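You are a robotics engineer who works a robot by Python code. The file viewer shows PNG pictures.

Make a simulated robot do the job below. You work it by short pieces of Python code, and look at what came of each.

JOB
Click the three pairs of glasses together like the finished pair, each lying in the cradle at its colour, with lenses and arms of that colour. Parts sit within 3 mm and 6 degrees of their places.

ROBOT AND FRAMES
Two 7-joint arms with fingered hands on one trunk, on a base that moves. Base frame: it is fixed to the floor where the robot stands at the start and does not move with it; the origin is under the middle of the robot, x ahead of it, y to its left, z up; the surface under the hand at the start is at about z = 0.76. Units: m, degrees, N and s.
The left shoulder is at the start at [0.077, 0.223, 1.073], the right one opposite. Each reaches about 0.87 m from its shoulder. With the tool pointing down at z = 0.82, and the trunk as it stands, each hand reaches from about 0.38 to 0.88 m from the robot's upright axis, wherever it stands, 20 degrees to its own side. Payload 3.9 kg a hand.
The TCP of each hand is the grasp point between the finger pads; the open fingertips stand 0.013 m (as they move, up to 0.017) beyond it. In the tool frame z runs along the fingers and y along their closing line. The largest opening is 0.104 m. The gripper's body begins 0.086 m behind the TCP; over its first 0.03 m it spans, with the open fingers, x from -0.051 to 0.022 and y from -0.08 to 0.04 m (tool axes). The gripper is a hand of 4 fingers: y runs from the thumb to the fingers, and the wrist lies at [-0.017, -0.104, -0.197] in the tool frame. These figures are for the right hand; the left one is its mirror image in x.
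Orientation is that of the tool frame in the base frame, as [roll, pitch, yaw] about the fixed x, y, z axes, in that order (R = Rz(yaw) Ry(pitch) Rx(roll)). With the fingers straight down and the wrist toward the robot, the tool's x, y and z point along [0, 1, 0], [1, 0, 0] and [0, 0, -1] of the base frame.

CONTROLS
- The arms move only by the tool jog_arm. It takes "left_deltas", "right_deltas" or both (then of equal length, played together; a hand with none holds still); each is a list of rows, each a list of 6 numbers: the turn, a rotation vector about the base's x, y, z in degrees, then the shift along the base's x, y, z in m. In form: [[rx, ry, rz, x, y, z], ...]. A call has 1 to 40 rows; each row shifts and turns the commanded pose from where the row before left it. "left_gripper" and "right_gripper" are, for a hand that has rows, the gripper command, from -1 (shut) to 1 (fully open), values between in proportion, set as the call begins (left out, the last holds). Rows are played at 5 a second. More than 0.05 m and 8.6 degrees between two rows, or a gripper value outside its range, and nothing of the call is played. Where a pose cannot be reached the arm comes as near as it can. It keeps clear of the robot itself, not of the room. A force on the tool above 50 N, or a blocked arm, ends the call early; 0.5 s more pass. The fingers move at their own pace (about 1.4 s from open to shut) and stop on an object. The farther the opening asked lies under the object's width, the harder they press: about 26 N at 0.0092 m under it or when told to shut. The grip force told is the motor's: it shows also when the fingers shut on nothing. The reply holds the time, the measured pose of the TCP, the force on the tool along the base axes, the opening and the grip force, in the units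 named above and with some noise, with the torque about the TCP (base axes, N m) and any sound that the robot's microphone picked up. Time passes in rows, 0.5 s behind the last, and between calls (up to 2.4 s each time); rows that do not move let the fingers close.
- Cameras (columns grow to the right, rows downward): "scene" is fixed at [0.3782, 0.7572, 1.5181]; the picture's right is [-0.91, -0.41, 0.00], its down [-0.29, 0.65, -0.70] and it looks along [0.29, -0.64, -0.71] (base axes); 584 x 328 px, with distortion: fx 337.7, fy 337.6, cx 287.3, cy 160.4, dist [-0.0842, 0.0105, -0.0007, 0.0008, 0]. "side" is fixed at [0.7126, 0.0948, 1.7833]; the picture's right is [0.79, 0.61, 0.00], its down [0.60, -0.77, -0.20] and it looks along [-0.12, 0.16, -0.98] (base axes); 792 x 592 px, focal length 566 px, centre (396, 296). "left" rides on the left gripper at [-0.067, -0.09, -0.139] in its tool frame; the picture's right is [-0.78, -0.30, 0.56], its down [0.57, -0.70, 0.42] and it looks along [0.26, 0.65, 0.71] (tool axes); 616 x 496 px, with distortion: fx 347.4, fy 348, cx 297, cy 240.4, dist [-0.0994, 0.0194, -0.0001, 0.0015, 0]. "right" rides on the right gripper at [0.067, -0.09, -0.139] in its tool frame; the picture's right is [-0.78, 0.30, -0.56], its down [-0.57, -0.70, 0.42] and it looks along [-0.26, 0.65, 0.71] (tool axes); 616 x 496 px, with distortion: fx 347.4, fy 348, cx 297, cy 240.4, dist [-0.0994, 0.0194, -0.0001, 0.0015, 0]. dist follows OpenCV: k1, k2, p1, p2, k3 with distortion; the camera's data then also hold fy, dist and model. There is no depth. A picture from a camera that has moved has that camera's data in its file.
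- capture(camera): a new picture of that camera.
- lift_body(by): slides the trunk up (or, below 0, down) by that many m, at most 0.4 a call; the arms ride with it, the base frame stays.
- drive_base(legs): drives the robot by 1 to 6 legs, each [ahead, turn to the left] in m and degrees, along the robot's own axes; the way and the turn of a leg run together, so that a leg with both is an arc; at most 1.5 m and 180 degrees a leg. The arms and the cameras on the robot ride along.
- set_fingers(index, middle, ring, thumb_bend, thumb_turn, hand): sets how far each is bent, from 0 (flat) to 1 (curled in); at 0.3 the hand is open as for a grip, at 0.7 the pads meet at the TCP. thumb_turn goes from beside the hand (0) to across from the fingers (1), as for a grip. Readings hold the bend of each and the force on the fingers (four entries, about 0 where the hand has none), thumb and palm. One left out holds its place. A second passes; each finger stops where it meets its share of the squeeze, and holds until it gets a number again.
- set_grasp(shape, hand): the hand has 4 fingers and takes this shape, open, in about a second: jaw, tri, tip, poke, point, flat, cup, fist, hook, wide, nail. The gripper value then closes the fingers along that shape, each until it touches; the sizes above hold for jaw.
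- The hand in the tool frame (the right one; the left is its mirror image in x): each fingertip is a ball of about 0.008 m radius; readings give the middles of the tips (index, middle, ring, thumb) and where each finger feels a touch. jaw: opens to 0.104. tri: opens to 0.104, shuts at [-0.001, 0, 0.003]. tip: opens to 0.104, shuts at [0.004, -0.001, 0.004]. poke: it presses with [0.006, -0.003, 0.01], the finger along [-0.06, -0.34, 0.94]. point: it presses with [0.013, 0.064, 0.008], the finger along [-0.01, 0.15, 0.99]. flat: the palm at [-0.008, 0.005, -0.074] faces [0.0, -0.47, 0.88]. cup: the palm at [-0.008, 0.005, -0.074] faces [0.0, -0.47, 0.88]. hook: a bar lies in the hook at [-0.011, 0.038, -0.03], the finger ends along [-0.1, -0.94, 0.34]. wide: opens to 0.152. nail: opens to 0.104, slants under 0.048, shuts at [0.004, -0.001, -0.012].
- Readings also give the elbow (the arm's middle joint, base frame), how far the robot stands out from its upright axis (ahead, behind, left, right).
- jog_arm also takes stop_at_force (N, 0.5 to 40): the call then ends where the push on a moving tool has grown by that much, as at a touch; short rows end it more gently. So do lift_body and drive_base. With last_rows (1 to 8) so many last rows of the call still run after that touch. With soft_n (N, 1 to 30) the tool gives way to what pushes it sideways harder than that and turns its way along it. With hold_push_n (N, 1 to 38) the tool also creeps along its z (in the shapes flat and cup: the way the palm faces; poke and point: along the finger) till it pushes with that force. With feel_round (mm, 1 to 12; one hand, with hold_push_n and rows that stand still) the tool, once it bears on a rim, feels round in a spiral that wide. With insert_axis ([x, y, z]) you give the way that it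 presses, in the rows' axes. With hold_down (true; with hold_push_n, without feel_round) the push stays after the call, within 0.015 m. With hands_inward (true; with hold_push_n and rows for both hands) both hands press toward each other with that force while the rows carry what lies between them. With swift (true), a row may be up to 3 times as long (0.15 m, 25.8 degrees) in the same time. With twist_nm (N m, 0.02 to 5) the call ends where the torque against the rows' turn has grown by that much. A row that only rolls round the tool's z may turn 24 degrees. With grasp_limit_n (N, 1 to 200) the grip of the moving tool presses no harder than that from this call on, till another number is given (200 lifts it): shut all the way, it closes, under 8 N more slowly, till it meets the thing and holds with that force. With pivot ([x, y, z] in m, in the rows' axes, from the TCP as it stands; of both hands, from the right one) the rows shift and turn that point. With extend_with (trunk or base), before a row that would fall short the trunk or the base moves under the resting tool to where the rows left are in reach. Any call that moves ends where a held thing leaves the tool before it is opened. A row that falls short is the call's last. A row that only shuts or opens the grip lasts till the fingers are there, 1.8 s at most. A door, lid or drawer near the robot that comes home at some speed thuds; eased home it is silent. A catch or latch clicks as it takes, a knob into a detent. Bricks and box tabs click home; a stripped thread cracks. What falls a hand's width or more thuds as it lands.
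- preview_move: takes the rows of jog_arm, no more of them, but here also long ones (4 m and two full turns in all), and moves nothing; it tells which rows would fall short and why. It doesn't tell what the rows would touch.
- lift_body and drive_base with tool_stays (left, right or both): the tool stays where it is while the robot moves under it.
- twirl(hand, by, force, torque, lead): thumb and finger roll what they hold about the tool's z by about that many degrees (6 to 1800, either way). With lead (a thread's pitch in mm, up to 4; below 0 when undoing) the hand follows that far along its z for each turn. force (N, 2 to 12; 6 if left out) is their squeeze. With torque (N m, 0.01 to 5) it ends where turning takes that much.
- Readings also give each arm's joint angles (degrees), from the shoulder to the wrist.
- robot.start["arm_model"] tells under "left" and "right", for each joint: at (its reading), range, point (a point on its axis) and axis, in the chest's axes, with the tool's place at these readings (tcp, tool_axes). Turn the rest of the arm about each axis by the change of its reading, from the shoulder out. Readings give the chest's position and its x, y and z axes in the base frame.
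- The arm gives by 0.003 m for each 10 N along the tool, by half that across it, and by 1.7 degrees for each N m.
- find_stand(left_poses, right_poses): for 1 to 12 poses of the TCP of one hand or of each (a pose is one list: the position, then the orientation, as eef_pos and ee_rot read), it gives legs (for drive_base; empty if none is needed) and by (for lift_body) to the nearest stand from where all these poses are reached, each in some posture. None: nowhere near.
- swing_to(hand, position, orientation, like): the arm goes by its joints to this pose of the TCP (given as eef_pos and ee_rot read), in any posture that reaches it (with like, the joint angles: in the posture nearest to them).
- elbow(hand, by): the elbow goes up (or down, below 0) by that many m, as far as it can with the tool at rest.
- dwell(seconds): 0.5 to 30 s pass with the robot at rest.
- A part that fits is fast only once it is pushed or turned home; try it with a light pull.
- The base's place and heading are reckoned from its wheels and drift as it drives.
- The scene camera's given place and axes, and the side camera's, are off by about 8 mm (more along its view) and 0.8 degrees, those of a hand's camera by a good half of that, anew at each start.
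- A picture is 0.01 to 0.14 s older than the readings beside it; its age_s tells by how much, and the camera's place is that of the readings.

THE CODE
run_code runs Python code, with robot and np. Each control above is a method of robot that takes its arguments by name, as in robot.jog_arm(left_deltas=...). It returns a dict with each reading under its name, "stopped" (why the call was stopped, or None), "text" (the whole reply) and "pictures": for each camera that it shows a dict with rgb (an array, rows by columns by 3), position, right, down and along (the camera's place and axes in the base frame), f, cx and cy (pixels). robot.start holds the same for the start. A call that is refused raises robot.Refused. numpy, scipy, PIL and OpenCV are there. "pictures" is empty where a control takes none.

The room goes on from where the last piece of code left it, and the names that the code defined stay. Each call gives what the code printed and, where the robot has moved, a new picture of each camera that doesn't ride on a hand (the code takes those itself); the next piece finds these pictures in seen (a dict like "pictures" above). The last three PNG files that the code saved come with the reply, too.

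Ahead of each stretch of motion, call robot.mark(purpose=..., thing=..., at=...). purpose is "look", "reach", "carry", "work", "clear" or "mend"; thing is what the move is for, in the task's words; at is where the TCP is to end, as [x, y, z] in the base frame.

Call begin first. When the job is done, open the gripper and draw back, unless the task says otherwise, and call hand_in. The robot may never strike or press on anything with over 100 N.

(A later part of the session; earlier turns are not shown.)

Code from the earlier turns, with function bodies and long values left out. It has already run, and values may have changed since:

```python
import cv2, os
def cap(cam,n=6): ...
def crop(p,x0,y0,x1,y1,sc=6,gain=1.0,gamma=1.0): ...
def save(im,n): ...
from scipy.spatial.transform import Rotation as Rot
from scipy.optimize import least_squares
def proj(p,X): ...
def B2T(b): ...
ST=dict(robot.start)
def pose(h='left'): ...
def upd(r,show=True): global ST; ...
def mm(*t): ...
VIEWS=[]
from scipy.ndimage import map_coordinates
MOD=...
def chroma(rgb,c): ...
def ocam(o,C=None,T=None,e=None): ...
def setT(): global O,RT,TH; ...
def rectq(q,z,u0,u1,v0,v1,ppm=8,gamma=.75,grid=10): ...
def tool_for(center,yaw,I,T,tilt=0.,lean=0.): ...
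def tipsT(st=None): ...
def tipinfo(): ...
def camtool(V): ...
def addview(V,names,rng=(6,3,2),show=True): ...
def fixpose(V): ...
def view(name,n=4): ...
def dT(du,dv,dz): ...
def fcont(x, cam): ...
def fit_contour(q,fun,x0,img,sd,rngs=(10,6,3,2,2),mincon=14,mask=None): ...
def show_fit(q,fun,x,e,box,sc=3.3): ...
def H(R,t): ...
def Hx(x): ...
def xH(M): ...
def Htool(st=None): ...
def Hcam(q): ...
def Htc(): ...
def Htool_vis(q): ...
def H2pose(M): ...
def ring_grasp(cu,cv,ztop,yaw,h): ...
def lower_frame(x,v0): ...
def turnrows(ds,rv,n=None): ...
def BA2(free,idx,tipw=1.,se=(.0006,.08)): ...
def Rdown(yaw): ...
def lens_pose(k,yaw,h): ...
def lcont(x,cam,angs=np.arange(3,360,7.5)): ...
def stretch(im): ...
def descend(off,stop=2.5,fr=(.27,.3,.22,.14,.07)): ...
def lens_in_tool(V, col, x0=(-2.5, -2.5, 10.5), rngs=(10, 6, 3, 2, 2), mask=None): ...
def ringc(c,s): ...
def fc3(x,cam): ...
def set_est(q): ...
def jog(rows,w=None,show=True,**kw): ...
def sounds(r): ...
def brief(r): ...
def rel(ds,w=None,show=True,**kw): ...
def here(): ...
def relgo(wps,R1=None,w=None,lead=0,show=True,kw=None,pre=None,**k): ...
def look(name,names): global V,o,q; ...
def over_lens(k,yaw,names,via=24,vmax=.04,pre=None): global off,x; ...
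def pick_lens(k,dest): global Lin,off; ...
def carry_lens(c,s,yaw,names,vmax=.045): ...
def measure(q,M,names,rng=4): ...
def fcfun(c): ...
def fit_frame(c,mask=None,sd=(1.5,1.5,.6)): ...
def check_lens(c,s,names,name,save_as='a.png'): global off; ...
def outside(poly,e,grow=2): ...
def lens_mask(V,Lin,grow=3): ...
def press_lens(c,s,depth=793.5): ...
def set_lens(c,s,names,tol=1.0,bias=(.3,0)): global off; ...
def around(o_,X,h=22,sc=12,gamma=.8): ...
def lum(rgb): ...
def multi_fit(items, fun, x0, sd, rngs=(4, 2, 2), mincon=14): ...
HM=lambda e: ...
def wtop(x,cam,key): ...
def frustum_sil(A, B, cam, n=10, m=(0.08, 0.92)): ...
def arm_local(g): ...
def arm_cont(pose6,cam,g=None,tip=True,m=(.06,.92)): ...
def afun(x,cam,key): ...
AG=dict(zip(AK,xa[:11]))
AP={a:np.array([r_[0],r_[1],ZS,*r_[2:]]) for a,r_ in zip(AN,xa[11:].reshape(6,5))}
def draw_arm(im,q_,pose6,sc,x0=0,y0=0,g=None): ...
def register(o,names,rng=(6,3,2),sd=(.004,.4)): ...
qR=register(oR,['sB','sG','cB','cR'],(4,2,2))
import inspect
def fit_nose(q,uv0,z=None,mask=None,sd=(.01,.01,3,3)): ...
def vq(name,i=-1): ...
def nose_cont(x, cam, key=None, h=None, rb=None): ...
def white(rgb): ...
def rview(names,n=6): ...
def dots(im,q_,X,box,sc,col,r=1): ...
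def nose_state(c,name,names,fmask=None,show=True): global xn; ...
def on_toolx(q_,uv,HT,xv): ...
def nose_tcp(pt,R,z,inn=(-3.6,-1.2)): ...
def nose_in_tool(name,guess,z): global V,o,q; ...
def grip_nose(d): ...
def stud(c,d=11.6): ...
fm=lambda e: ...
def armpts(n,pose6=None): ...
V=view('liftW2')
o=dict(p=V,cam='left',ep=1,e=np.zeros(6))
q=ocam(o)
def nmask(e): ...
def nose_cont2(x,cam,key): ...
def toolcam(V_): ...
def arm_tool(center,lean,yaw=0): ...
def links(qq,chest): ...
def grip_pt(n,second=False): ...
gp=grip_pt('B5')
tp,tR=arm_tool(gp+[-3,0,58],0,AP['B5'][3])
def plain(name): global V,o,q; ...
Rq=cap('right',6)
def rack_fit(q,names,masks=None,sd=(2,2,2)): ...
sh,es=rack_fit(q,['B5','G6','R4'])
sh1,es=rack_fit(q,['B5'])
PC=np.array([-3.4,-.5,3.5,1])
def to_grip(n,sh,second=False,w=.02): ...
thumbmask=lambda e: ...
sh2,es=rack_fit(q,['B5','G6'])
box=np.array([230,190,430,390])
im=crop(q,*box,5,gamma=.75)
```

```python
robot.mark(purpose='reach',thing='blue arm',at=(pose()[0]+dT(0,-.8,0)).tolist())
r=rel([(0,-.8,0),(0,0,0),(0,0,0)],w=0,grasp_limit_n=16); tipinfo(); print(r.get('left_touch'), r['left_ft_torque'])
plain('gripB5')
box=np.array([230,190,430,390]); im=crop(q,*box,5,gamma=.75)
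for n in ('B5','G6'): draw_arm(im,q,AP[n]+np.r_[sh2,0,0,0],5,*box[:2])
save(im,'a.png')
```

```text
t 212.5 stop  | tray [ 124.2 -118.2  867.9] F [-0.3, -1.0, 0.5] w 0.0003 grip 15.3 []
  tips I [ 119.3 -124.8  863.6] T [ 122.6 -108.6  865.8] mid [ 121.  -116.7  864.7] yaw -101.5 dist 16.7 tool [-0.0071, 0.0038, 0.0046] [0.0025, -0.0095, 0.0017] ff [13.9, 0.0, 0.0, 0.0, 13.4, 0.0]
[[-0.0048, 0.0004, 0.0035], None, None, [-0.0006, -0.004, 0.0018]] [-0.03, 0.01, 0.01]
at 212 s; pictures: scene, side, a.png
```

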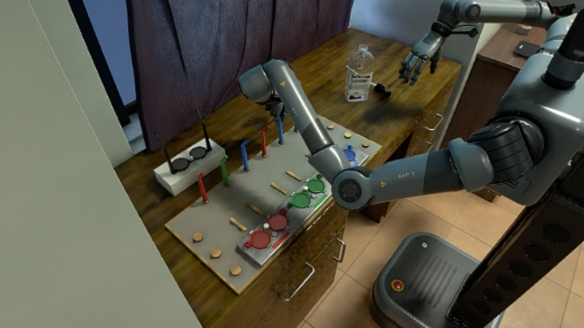

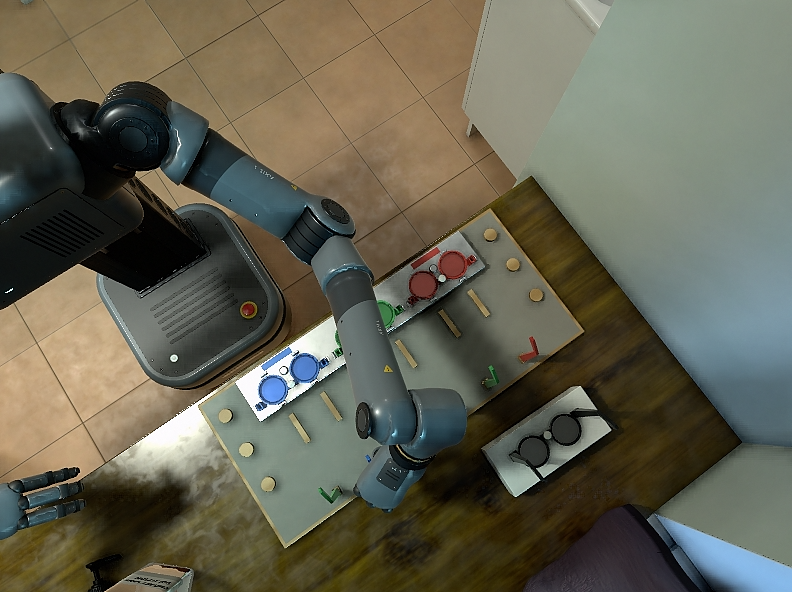

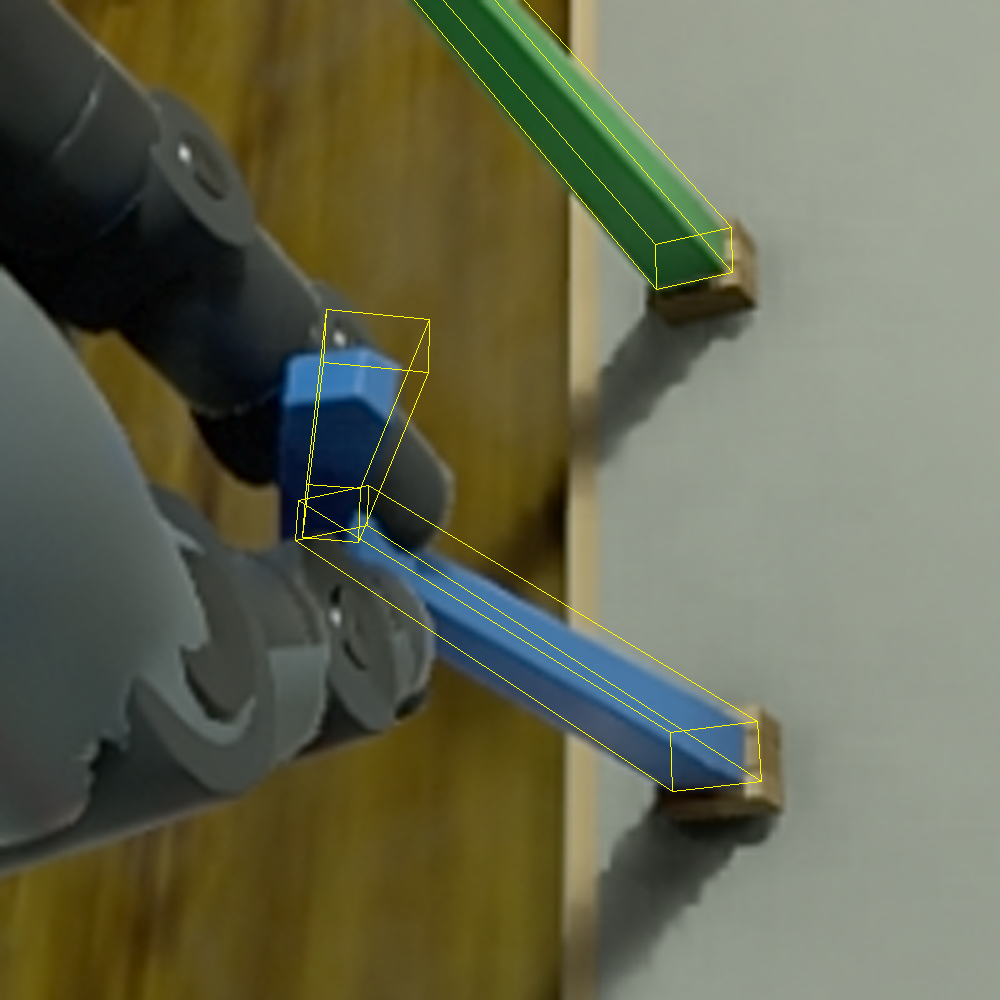

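```python
robot.mark(purpose='carry',thing='blue arm',at=mm(-72,-229,905).tolist())
r=rel([(-.5,0,3),(-.5,0,6),(0,0,8),(0,0,7)]); tipinfo(); print(r.get('left_touch'), r['left_ft_torque'])
plain('liftB5')
save(crop(q,270,240,420,390,7,gamma=.75),'a.png')
Rq=cap('right',6); save(crop(Rq,360,90,460,190,9,gamma=.7),'c.png')
```

```text
t 213.7 stop  | tray [ 122.8 -118.4  893.2] F [0.0, 0.7, 0.1] w 0.0002 grip 16.2 []
  tips I [ 117.9 -125.   888.9] T [ 122.7 -110.2  891.1] mid [ 120.3 -117.6  890. ] yaw -108.1 dist 15.7 tool [-0.0071, 0.0038, 0.0046] [0.0033, -0.0076, 0.0017] ff [14.1, 0.0, 0.0, 0.0, 14.0, 0.1]
[[-0.0038, -0.0001, 0.0035], None, None, [-0.0001, -0.004, 0.0032]] [-0.05, -0.01, -0.01]
at 214 s; pictures: scene, side, a.png, c.png
```

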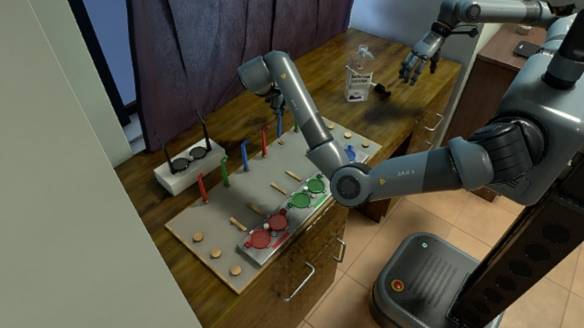

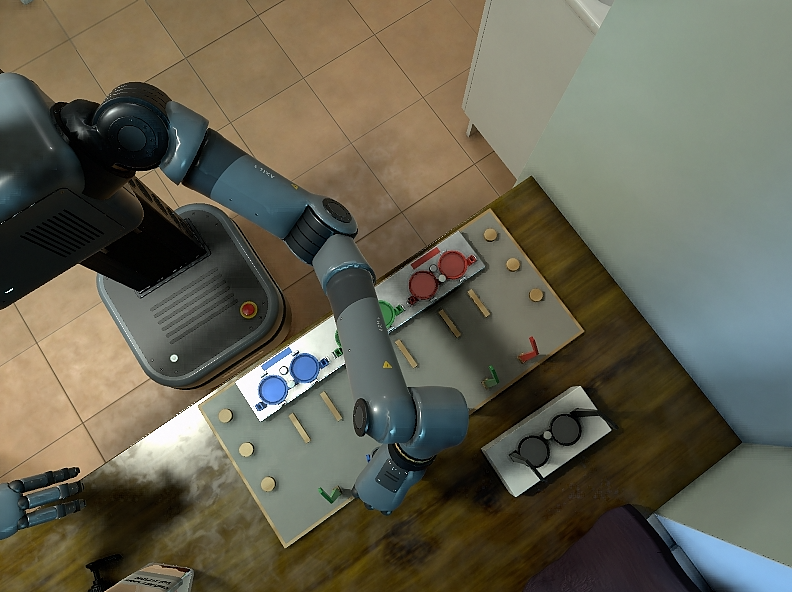

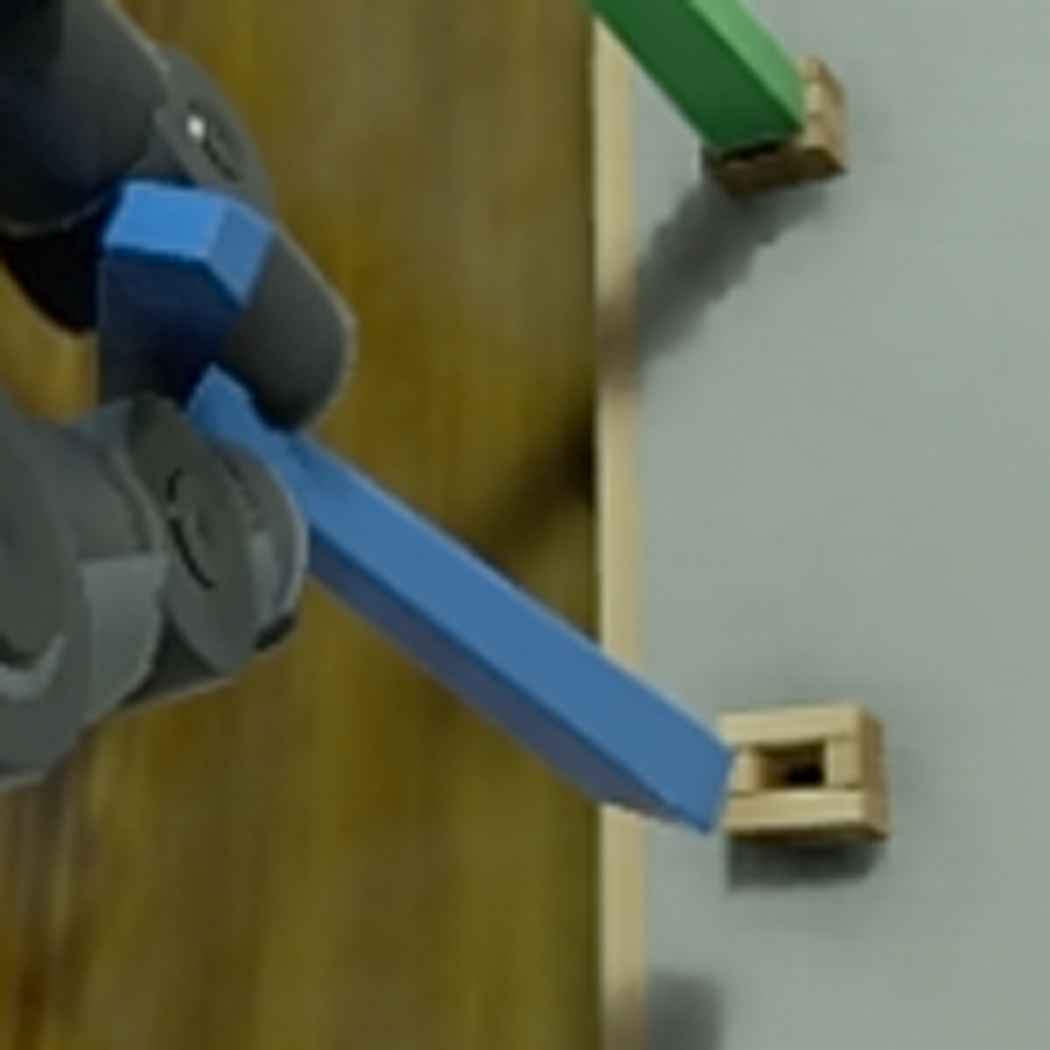

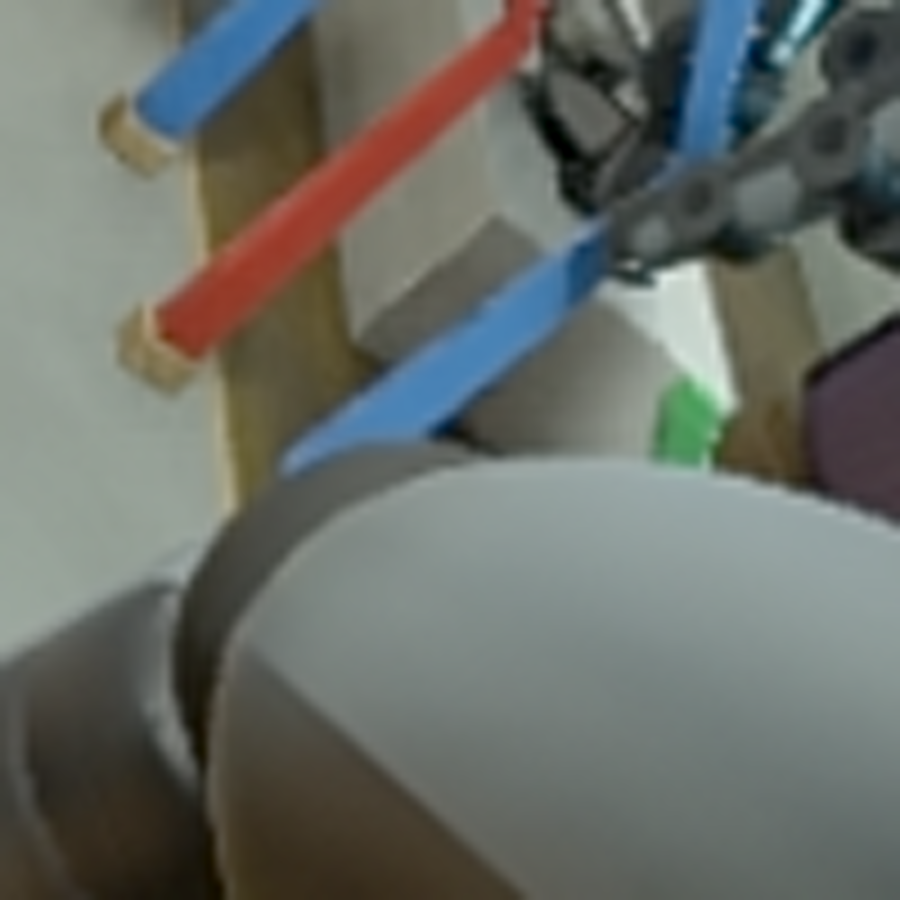

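```python
A2=dict(a0=12.5,b0=8.0,a1=7.5,b1=4.6,L=95.,bt=4.6,x0=3.0,z0=1.5,x1=-19.5,z1=30.5,x2=-25.5,z2=30.5,x3=-26.5,z3=25.,x4=-3.0,z4=-1.)
def arm_mesh(g):
    sq=np.array([[1,1],[-1,1],[-1,-1],[1,-1]])*.5
    A=np.c_[sq*[g['a0'],g['b0']],np.zeros(4)]; B=np.c_[sq*[g['a1'],g['b1']],np.full(4,g['L'])]
    P=np.array([[g['x%d'%i],g['z%d'%i]+g['L']] for i in range(5)])
    Tp=np.c_[P[:,0],np.full(5,g['bt']/2),P[:,1]]; Tm=Tp*[1,-1,1]
    E=[]  # (p,q,n1,n2,samples,range)
    def fn(a,b,c,ctr):
        n=np.cross(b-a,c-a); n/=np.linalg.norm(n); return n*np.sign(n@(a-ctr))
    c=(A.mean(0)+B.mean(0))/2; N=[fn(A[i],A[(i+1)%4],B[i],c) for i in range(4)]
    for i in range(4):
        E.append((A[i],B[i],N[i-1],N[i],12,(.05,.8)))
        E.append((A[i],A[(i+1)%4],N[i],np.array([0,0,-1.]),3,(.25,.75)))
    c=(Tp.mean(0)+Tm.mean(0))/2; Nt=[fn(Tp[i],Tp[(i+1)%5],Tm[i],c) for i in range(4)]
    for i in range(4):
        for T_,s in((Tp,1),(Tm,-1)): E.append((T_[i],T_[i+1],Nt[i],np.array([0,s,0.]),6 if i in(0,3) else 2,(.15,.85) if i in(0,3) else (.33,.67)))
        if i>0: E.append((Tp[i],Tm[i],Nt[i-1],Nt[i],2,(.33,.67)))
    return E
def mesh_pts(g):
    X=[];Tn=[];N1=[];N2=[];K=[]
    for k,(a,b,n1,n2,n,(t0,t1)) in enumerate(arm_mesh(g)):
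        t=np.linspace(t0,t1,n)[:,None]; X.append(a+t*(b-a)); Tn.append(np.tile((b-a)/np.linalg.norm(b-a),(n,1))); N1.append(np.tile(n1,(n,1))); N2.append(np.tile(n2,(n,1))); K+= [k]*n
    return np.vstack(X),np.vstack(Tn),np.vstack(N1),np.vstack(N2),np.array(K)
def rgb_search(img,uv,nrm,rng,mincon=14):
    s=np.arange(-rng-2.5,rng+2.51,.25); P=uv[:,None,:]+s[None,:,None]*nrm[:,None,:]; tg=np.c_[-nrm[:,1],nrm[:,0]]
    pr=np.stack([np.mean([map_coordinates(img[...,c].astype(np.float32),[P[...,1]+o*tg[:,None,1],P[...,0]+o*tg[:,None,0]],order=1,mode='nearest') for o in (-.7,0,.7)],0) for c in range(3)],-1)
    d=np.linalg.norm(pr[:,:-6]-pr[:,6:],axis=2); sc=s[3:-3]
    i=np.argmax((d*np.exp(-.5*(sc/(rng*.8))**2))[:,5:-5],1)+5; off=np.zeros(len(uv)); n=np.arange(len(uv))
    for j in n:
        while 5<i[j]<len(sc)-6 and d[j,i[j]]<max(d[j,i[j]-1],d[j,i[j]+1]): i[j]+=1 if d[j,i[j]+1]>d[j,i[j]-1] else -1
        w_=np.clip(d[j,i[j]-5:i[j]+6]-.5*d[j,i[j]],0,None); off[j]=(w_*sc[i[j]-5:i[j]+6]).sum()/max(w_.sum(),1e-6)
    H_,W_=img.shape[:2]; ok=(d[n,i]>mincon)&(uv[:,0]>4)&(uv[:,0]<W_-5)&(uv[:,1]>4)&(uv[:,1]<H_-5)&(np.abs(off)<rng)
    return uv+off[:,None]*nrm,ok
def arm_meas(q_,M,pts,rng,mask=None,col=None):
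    X,Tn,N1,N2,K=pts; cl=(np.linalg.inv(M)@[*q_['position'],1])[:3]; v=cl-X; v/=np.linalg.norm(v,axis=1,keepdims=True)
    f1,f2=(N1*v).sum(1),(N2*v).sum(1); vis=(np.maximum(f1,f2)>.0)&~((f1>0)&(f2>0)&(np.minimum(f1,f2)<.2))
    Xw=X@M[:3,:3].T+M[:3,3]; uv=proj(q_,Xw); t=proj(q_,Xw+.1*Tn@M[:3,:3].T)-uv; t/=np.linalg.norm(t,axis=1,keepdims=True); nr=np.c_[t[:,1],-t[:,0]]
    e,ok=rgb_search(q_['rgb'],uv,nr,rng); ok&=vis
    if mask is not None: ok&=mask(uv)
    if col:
        ch=chroma(q_['rgb'],col); a=[map_coordinates(ch,[(e+s*1.5*nr)[:,1],(e+s*1.5*nr)[:,0]],order=1,mode='nearest') for s in(-1,1)]; ok&=np.maximum(*a)>14
    return e,nr,ok
def rob(a): return np.sign(a)*np.sqrt(2*np.log1p(a*a/2))
def draw2(im,q_,M,sc,x0,y0,g=None,col=(255,255,0)):
    cl=(np.linalg.inv(M)@[*q_['position'],1])[:3]
    for a,b,n1,n2,_,_ in arm_mesh(g or A2):
        if max(n1@(cl-a),n2@(cl-a))>0:
            P=(proj(q_,np.array([a,b])@M[:3,:3].T+M[:3,3])-[x0,y0]+.5)*sc
            if np.abs(P).max()<9000: cv2.line(im,tuple(map(int,P[0])),tuple(map(int,P[1])),col,1)
    return im
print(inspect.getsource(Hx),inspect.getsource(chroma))
qa=vq('atB5'); Ma=Hx(AP['B5']+np.r_[sh2,0,0,0]+[0,0,1.3,0,0,0])
box=np.array([275,235,395,360]); im=crop(qa,*box,8,gamma=.75); draw2(im,qa,Ma,8,*box[:2]); save(im,'a.png')
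Ml=Hx([121,-119,803,-20,0,-3]); box=np.array([270,250,390,375]); im=crop(q,*box,8,gamma=.75); draw2(im,q,Ml,8,*box[:2]); save(im,'b.png')
```

```text
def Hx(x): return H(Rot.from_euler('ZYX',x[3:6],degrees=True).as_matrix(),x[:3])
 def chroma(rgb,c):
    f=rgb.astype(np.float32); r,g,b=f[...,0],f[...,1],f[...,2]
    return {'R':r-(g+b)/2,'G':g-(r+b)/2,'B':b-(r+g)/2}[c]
at 214 s; pictures: a.png, b.png
```

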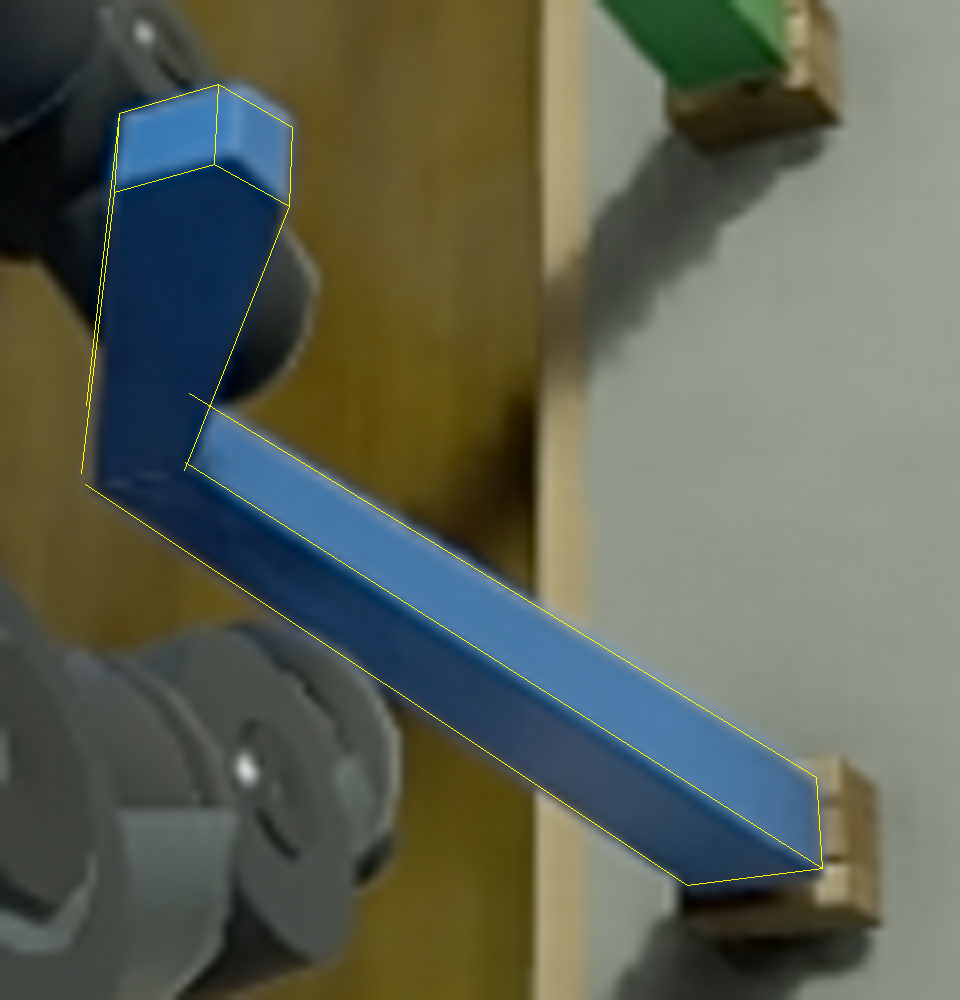

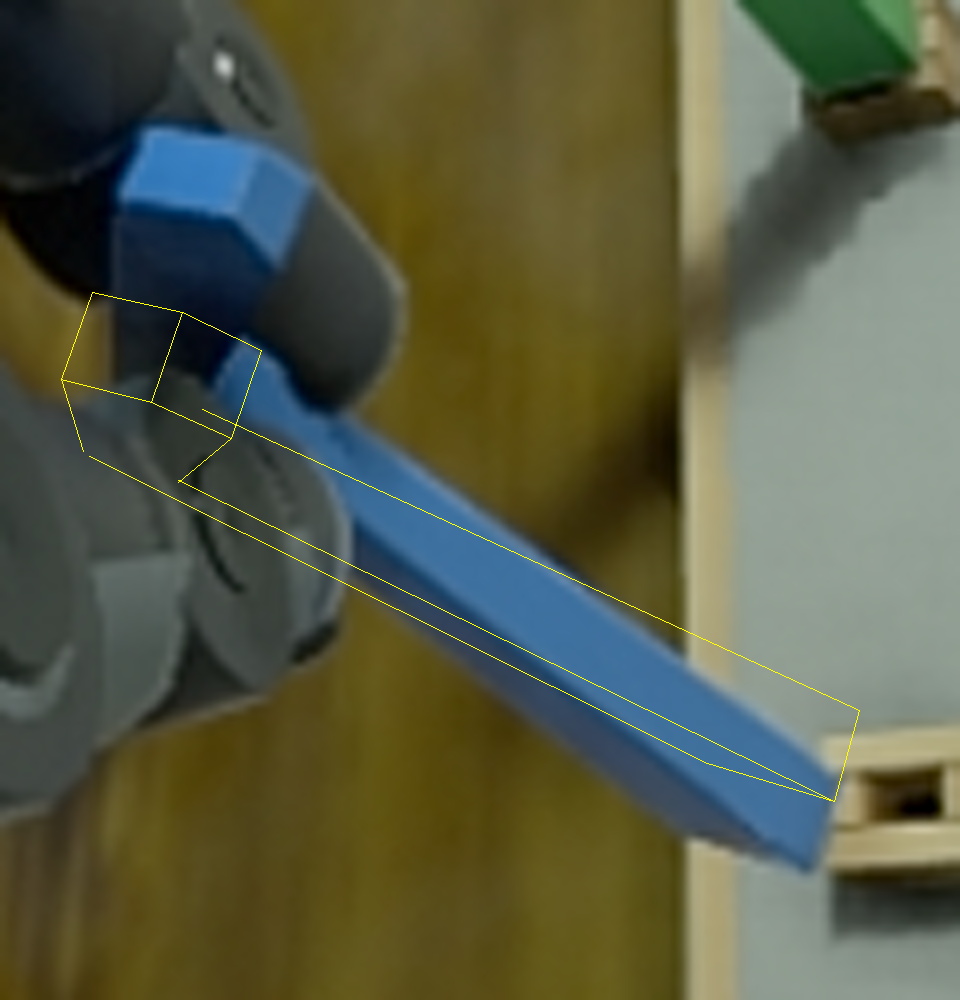

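```python
def arm_verts(g):
    P=np.array([[g['x%d'%i],g['z%d'%i]+g['L']] for i in range(5)])
    d={'p%d%s'%(i,s):np.array([P[i,0],sg*g['bt']/2,P[i,1]]) for i in range(5) for s,sg in(('+',1),('-',-1))}
    for k,sx,sy in(('a-+',-1,1),('a--',-1,-1),('a++',1,1),('a+-',1,-1)): d[k]=np.array([sx*g['a0']/2,sy*g['b0']/2,0])
    return d
def pnp_arm(q_,pts,x0,sd=(6,6,3,25,10,10)):
    vv=arm_verts(A2); X=np.array([vv[k] for k in pts]); uv=np.array(list(pts.values()),float)
    def f(x):
        M=Hx(x); return np.r_[(proj(q_,X@M[:3,:3].T+M[:3,3])-uv).ravel()/.7,(x-x0)/np.array(sd)]
    s=least_squares(f,np.array(x0,float)); print('pnp',np.round(s.x,1),'rms',round(float(np.sqrt(np.mean(s.fun[:-6]**2)))*.7,2)); return s.x
cv=lambda a,b:(270+a/8-.5,250+b/8-.5)
xh=pnp_arm(q,{'p1+':cv(120,200),'p2+':cv(238,218),'p3+':cv(275,272),'p1-':cv(147,130),'p2-':cv(262,145),'p3-':cv(315,185),'a-+':cv(815,872),'a--':cv(840,785),'a++':cv(690,835)},np.array([121,-119,804,-20,0,0.]))
THUMB=np.array([[250,302],[282,299],[286,296.5],[293,297],[300,302],[308,306],[314,313],[315,325],[311,335],[290,345],[250,360]],np.float32)
def tmask(uv,poly=None): 
    poly=THUMB if poly is None else poly
    return np.array([cv2.pointPolygonTest(poly,(float(a),float(b)),True)<-2 for a,b in uv])
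qo=vq('overB5'); ql5=q
def shiftcam(q_,d):
    c=dict(q_); Rr_=Rot.from_rotvec(np.radians(d[3:])).as_matrix(); c['position']=q_['position']+d[:3]
    for k in('right','down','along'): c[k]=Rr_@q_[k]
    return c
rmask=lambda uv: uv[:,1]<138
VW=[(qo,['B5','G6','R4'],None),(qa,['B5','G6'],lambda uv:np.hypot(uv[:,0]-308,uv[:,1]-328)>19),(qR,['R1','G2','B3','R4'],rmask),(ql5,['H'],tmask)]
GK=list(A2); names_=list(AP)
POS={n:AP[n]+[0,0,1.3,0,0,0] for n in AP}; POS['H']=xh.copy()
x=np.r_[[A2[k] for k in GK],779.1,np.concatenate([POS[n][[0,1,3,4,5]] for n in names_]),xh,np.r_[-sh,0,0,0],np.r_[-sh2,0,0,0],np.zeros(6)]
x0=x.copy(); sdv=np.r_[np.full(len(GK),2.),1.,np.tile([.7,.7,2,.6,.6],6),[5,5,3,10,5,5],np.tile([1,1,1,.15,.15,.15],2),[1,1,1,.1,.1,.1]]; sdv[GK.index('z0')]=.01; sdv[GK.index('z4')]=.01; sdv[GK.index('L')]=.01
def unpack(x):
    g=dict(zip(GK,x[:len(GK)])); i=len(GK); z=x[i]; i+=1; P={}
    for n in names_: P[n]=np.r_[x[i:i+2],z,x[i+2:i+5]]; i+=5
    P['H']=x[i:i+6]; i+=6; C=[x[i+6*k:i+6*k+6] for k in range(3)]+[np.zeros(6)]; return g,P,C
for rng in (3,2,1.5,1.5):
    g,P,C=unpack(x); pts=mesh_pts(g); ms={(k,n):arm_meas(shiftcam(v[0],C[k]),Hx(P[n]),pts,rng,v[2],'B' if n=='H' else n[0]) for k,v in enumerate(VW) for n in v[1]}
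    def f(x):
        g,P,C=unpack(x); X=mesh_pts(g)[0]; cs=[shiftcam(v[0],C[k]) for k,v in enumerate(VW)]; a=[]
        for (k,n),(e,nr,ok) in ms.items():
            if ok.any(): M=Hx(P[n]); a.append(((proj(cs[k],X[ok]@M[:3,:3].T+M[:3,3])-e[ok])*nr[ok]).sum(1)/.35)
        return np.r_[rob(np.concatenate(a)),(x-x0)/sdv]
    s=least_squares(f,x,max_nfev=15); x=s.x
g,P,C=unpack(x); print({k:round(float(v),2) for k,v in g.items()}); print({k:np.round(v,2).tolist() for k,v in P.items()}); print(np.round(C,2),np.median(np.abs(s.fun[:-len(x)]))*.35,{k:int(m[2].sum()) for k,m in ms.items()})
box=np.array([275,235,395,360]); im=crop(qa,*box,8,gamma=.75); draw2(im,shiftcam(qa,C[1]),Hx(P['B5']),8,*box[:2],g); save(im,'a.png')
box=np.array([270,250,390,375]); im=crop(q,*box,8,gamma=.75); draw2(im,q,Hx(P['H']),8,*box[:2],g)
e,nr,ok=ms[(3,'H')]
for a in (e[ok]-box[:2]+.5)*8: cv2.circle(im,(int(a[0]),int(a[1])),2,(255,0,255),-1)
save(im,'b.png')
```

```text
pnp [ 123.  -112.9  802.8  -17.8    0.1    3.9] rms 1.02
{'a0': 12.25, 'b0': 8.14, 'a1': 7.49, 'b1': 5.25, 'L': 95.0, 'bt': 4.62, 'x0': 2.38, 'z0': 1.5, 'x1': -19.34, 'z1': 30.2, 'x2': -26.72, 'z2': 29.85, 'x3': -26.35, 'z3': 24.81, 'x4': -3.49, 'z4': -1.0}
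{'R1': [118.79, 199.46, 778.66, -3.87, 0.9, 0.23], 'G2': [118.53, 119.74, 778.66, -3.32, 0.81, 0.3], 'B3': [118.86, 40.06, 778.66, 0.47, 0.28, 0.2], 'R4': [117.23, -40.43, 778.66, -0.85, 0.95, 0.15], 'B5': [119.23, -120.07, 778.66, 1.27, 0.08, 0.21], 'G6': [119.31, -199.96, 778.66, 0.71, -0.05, 0.53], 'H': [121.59, -112.06, 805.85, -18.11, 0.05, 3.83]}
[[-0.63 -1.14 -1.47 -0.05 -0.02  0.04]
 [ 0.91 -1.32 -1.07 -0.11 -0.1  -0.05]
 [ 0.7  -0.34  1.86  0.09 -0.13 -0.  ]
 [ 0.    0.    0.    0.    0.    0.  ]] 0.18438676931949485 {(0, 'B5'): 66, (0, 'G6'): 66, (0, 'R4'): 41, (1, 'B5'): 62, (1, 'G6'): 67, (2, 'R1'): 62, (2, 'G2'): 66, (2, 'B3'): 58, (2, 'R4'): 58, (3, 'H'): 48}
at 214 s; pictures: a.png, b.png
```

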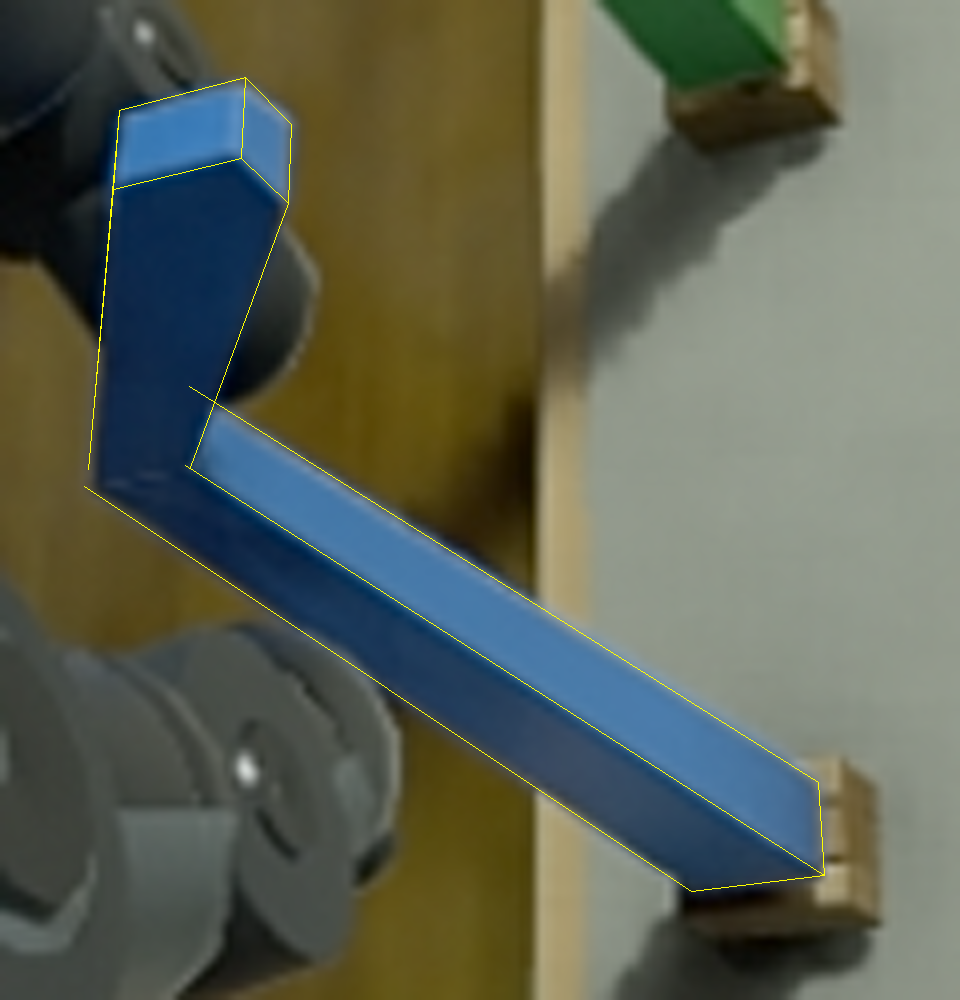

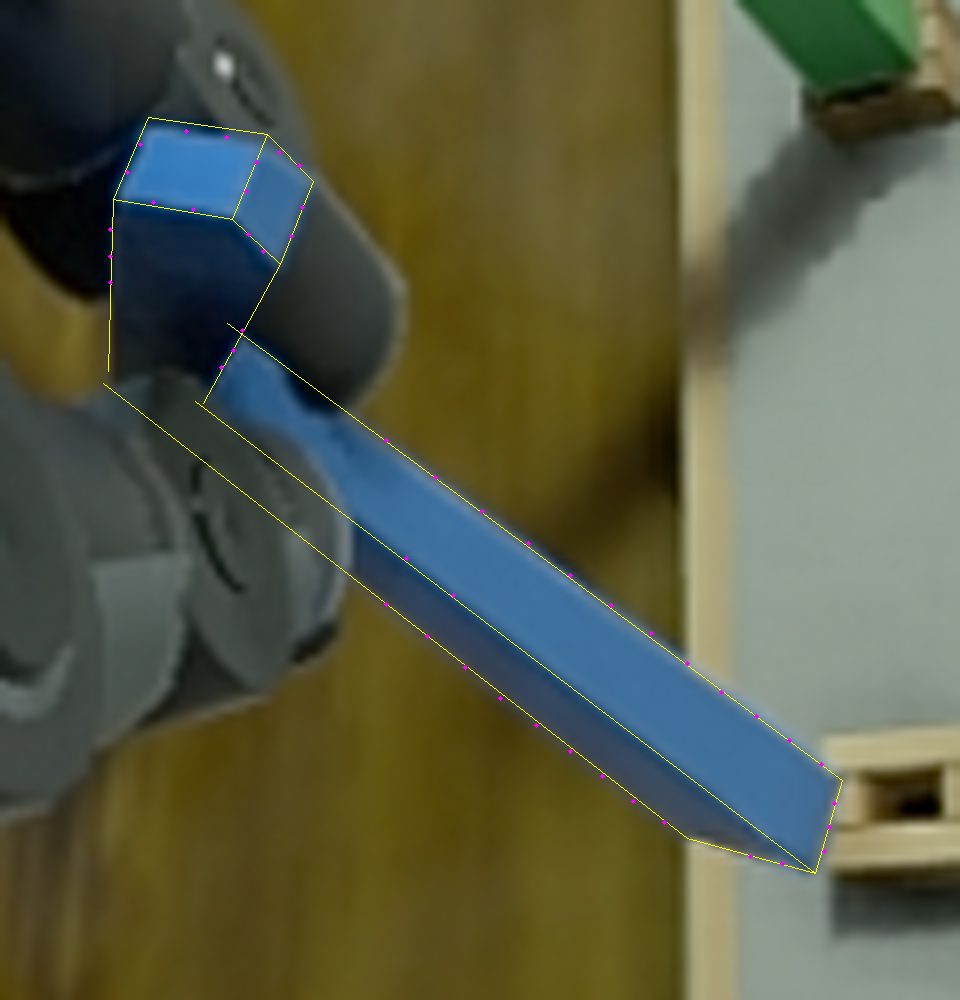

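```python
A2={k:float(v) for k,v in g.items()}; APTS=mesh_pts(A2)
for n in names_: POS[n]=P[n].copy()
AIN=np.linalg.inv(Htool())@Hx(P['H']); print(np.round(xH(AIN),2))
SK=dict(du=12.,dv=66.,z=799.4,a=13.5,b=10.5)
def sock(c,s,K=None,fp=None):
    K=K or SK; fp=fp if fp is not None else [MOD['c'+c+'u'],MOD['c'+c+'v'],MOD['c'+c+'a']]
    return Hx([fp[0],fp[1],0,fp[2],0,0])@H(np.eye(3),[K['du'],s*K['dv'],K['z']])
def draw_sock(im,q_,M,sc,x0,y0,K=None):
    K=K or SK; sq=np.array([[1,1],[-1,1],[-1,-1],[1,-1]])*.5
    P_=(proj(q_,np.c_[sq*[K['a'],K['b']],np.zeros(4)]@M[:3,:3].T+M[:3,3])-[x0,y0]+.5)*sc
    cv2.polylines(im,[P_.astype(np.int32)],True,(255,255,0),1); return im
def reg(name,names):
    V_=[v for v in VIEWS if v['name']==name][-1]; return ocam(addview(V_,names,show=False))
q1=reg('overSR',['sR','cR','sG','cG']); q2=reg('overSG',['sG','cG','sB','cB']); q3=reg('overSB',['sB','cB','sG','cG'])
ims=[]
for q_,c,s_ in ((q1,'R',-1),(q1,'G',1),(q2,'G',-1),(q2,'B',1),(q2,'G',1),(q3,'B',-1)):
    M=sock(c,s_); a=proj(q_,M[:3,3])[0].astype(int); box=np.array([a[0]-24,a[1]-22,a[0]+24,a[1]+30]); im=crop(q_,*box,10,gamma=.7); draw_sock(im,q_,M,10,*box[:2]); ims.append(im)
save(np.vstack([np.hstack(ims[:3]),np.hstack(ims[3:])]),'a.png')
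```

```text
[   3.6    -9.97   86.95   42.31   -0.63 -173.46]
at 214 s; pictures: a.png
```

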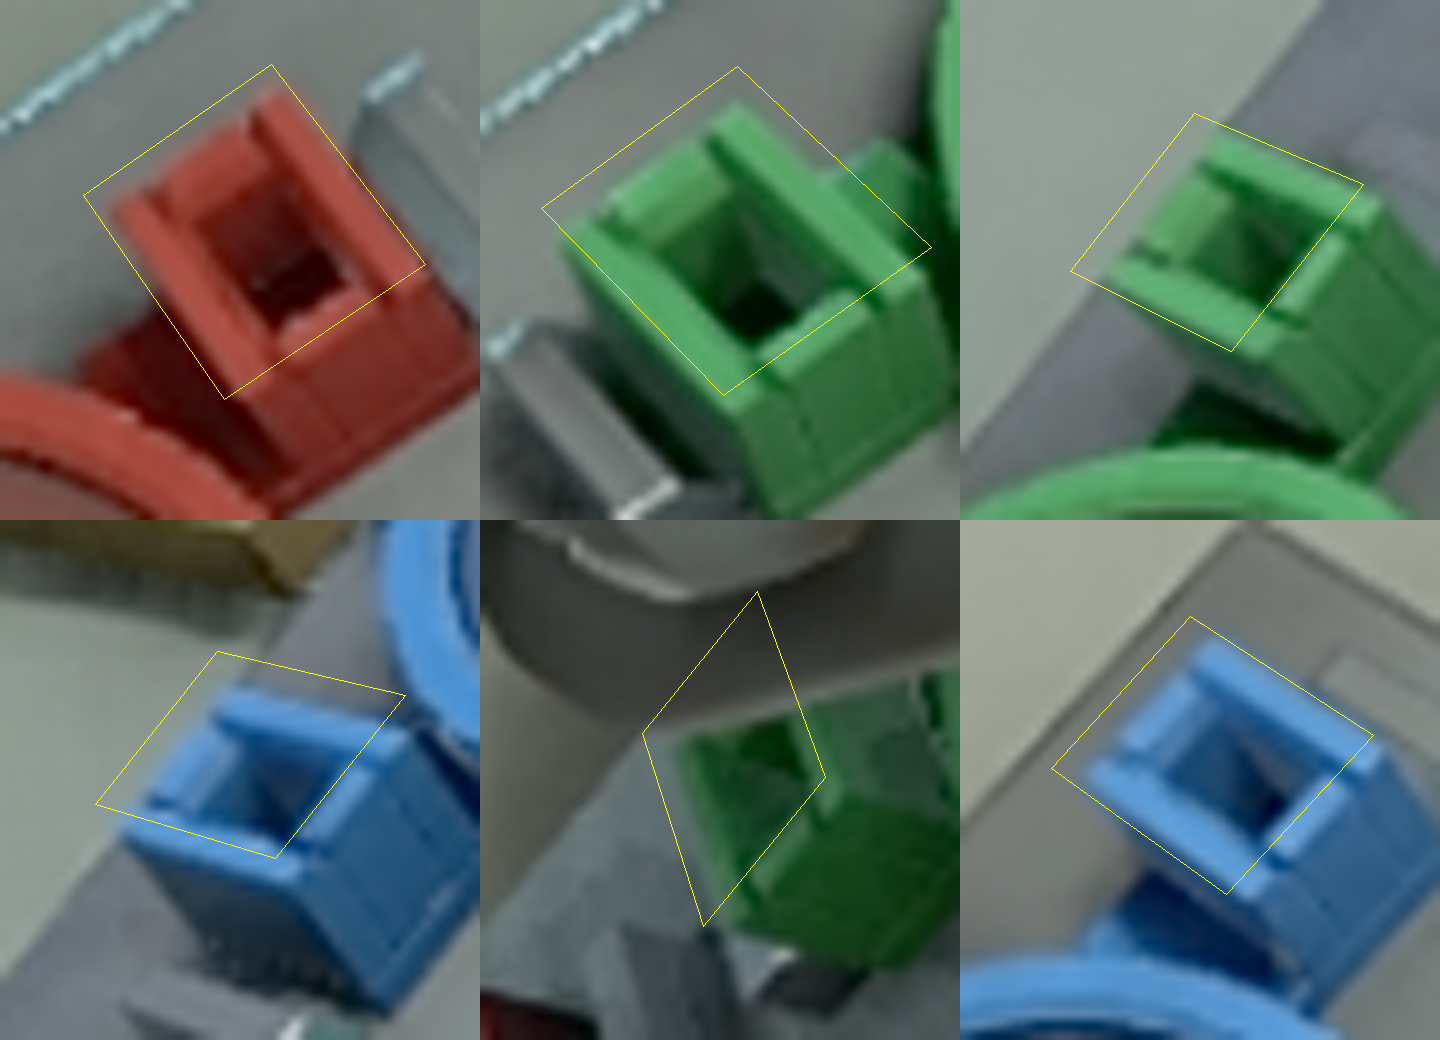

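```python
def sock_pts(K):
    sq=np.array([[1,1],[-1,1],[-1,-1],[1,-1]])*.5; A=np.c_[sq*[K['a'],K['b']],np.zeros(4)]; B=A-[0,0,K.get('h',7.)]
    N=[np.array(n,float) for n in([0,1,0],[-1,0,0],[0,-1,0],[1,0,0])]; up=np.array([0,0,1.]); X=[];Tn=[];N1=[];N2=[]
    for i in range(4):
        for a,b,n1,n2,n in((A[i],A[(i+1)%4],N[i],up,5),(A[i],B[i],N[i-1],N[i],3)):
            t=np.linspace(.2,.8,n)[:,None]; X.append(a+t*(b-a)); Tn.append(np.tile((b-a)/np.linalg.norm(b-a),(n,1))); N1.append(np.tile(n1,(n,1))); N2.append(np.tile(n2,(n,1)))
    return np.vstack(X),np.vstack(Tn),np.vstack(N1),np.vstack(N2),None
FP={}
for k,(q_,c) in enumerate(((q1,'R'),(q1,'G'),(q2,'G'),(q2,'B'),(q3,'B'))):
    x0_={'R':[-90.3,162,-.27],'G':[-89.37,.19,.97],'B':[-87.4,-162.65,.1]}[c]
    x,s_,e,m=fit_contour(q_,fcfun(c),x0_,chroma(q_['rgb'],c),(1,1,.3),rngs=(3,2,2),mask=lambda e:(e[:,0]>318)|((e[:,1]>392)&(e[:,0]<300)&(e[:,0]>235))); FP[k]=x; print(c,np.round(x,2),np.round(s_,2),len(e))
items=[(q1,'R',-1,FP[0]),(q1,'G',1,FP[1]),(q2,'G',-1,FP[2]),(q2,'G',1,FP[2]),(q2,'B',1,FP[3]),(q3,'B',-1,FP[4])]
ks=['du','dv','z','a','b']; x=np.array([11.8,66.,797.6,12.8,9.8]); x0=x.copy()
for rng in (2.5,1.5,1.2):
    K=dict(zip(ks,x)); ms=[arm_meas(q_,sock(c,s_,K,fp),sock_pts(K),rng,None,c) for q_,c,s_,fp in items]
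    def f(x):
        K=dict(zip(ks,x)); X=sock_pts(K)[0]; a=[]
        for (q_,c,s_,fp),(e,nr,ok) in zip(items,ms):
            M=sock(c,s_,K,fp); a.append(((proj(q_,X[ok]@M[:3,:3].T+M[:3,3])-e[ok])*nr[ok]).sum(1)/.4)
        return np.r_[rob(np.concatenate(a)),(x-x0)/2]
    s=least_squares(f,x); x=s.x
SK=dict(zip(ks,map(float,x))); print(SK,np.sqrt(np.diag(np.linalg.inv(s.jac.T@s.jac))),np.median(np.abs(s.fun))*.4)
ims=[]
for q_,c,s_,fp in items:
    M=sock(c,s_,SK,fp); a=proj(q_,M[:3,3])[0].astype(int); box=np.array([a[0]-24,a[1]-22,a[0]+24,a[1]+30]); im=crop(q_,*box,10,gamma=.7); draw_sock(im,q_,M,10,*box[:2]); draw_sock(im,q_,M@H(np.eye(3),[0,0,-1]),10,*box[:2],dict(a=7,b=4.5)); ims.append(im)
save(np.vstack([np.hstack(ims[:3]),np.hstack(ims[3:])]),'a.png')
```

```text
R [-90.24 161.99  -0.23] [0.07 0.06 0.12] 33
G [-89.25   0.2    0.96] [0.18 0.1  0.3 ] 13
G [-89.24   0.22   1.13] [0.07 0.06 0.11] 35
B [ -87.38 -162.75    0.01] [0.07 0.09 0.11] 34
B [ -87.48 -162.72    0.1 ] [0.05 0.06 0.09] 38
{'du': 12.053796534874737, 'dv': 66.46237803063525, 'z': 797.38140032413, 'a': 12.90174417690187, 'b': 10.027719477928285} [0.065  0.026  0.0752 0.0811 0.0535] 0.1867875983947787
at 214 s; pictures: a.png
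```

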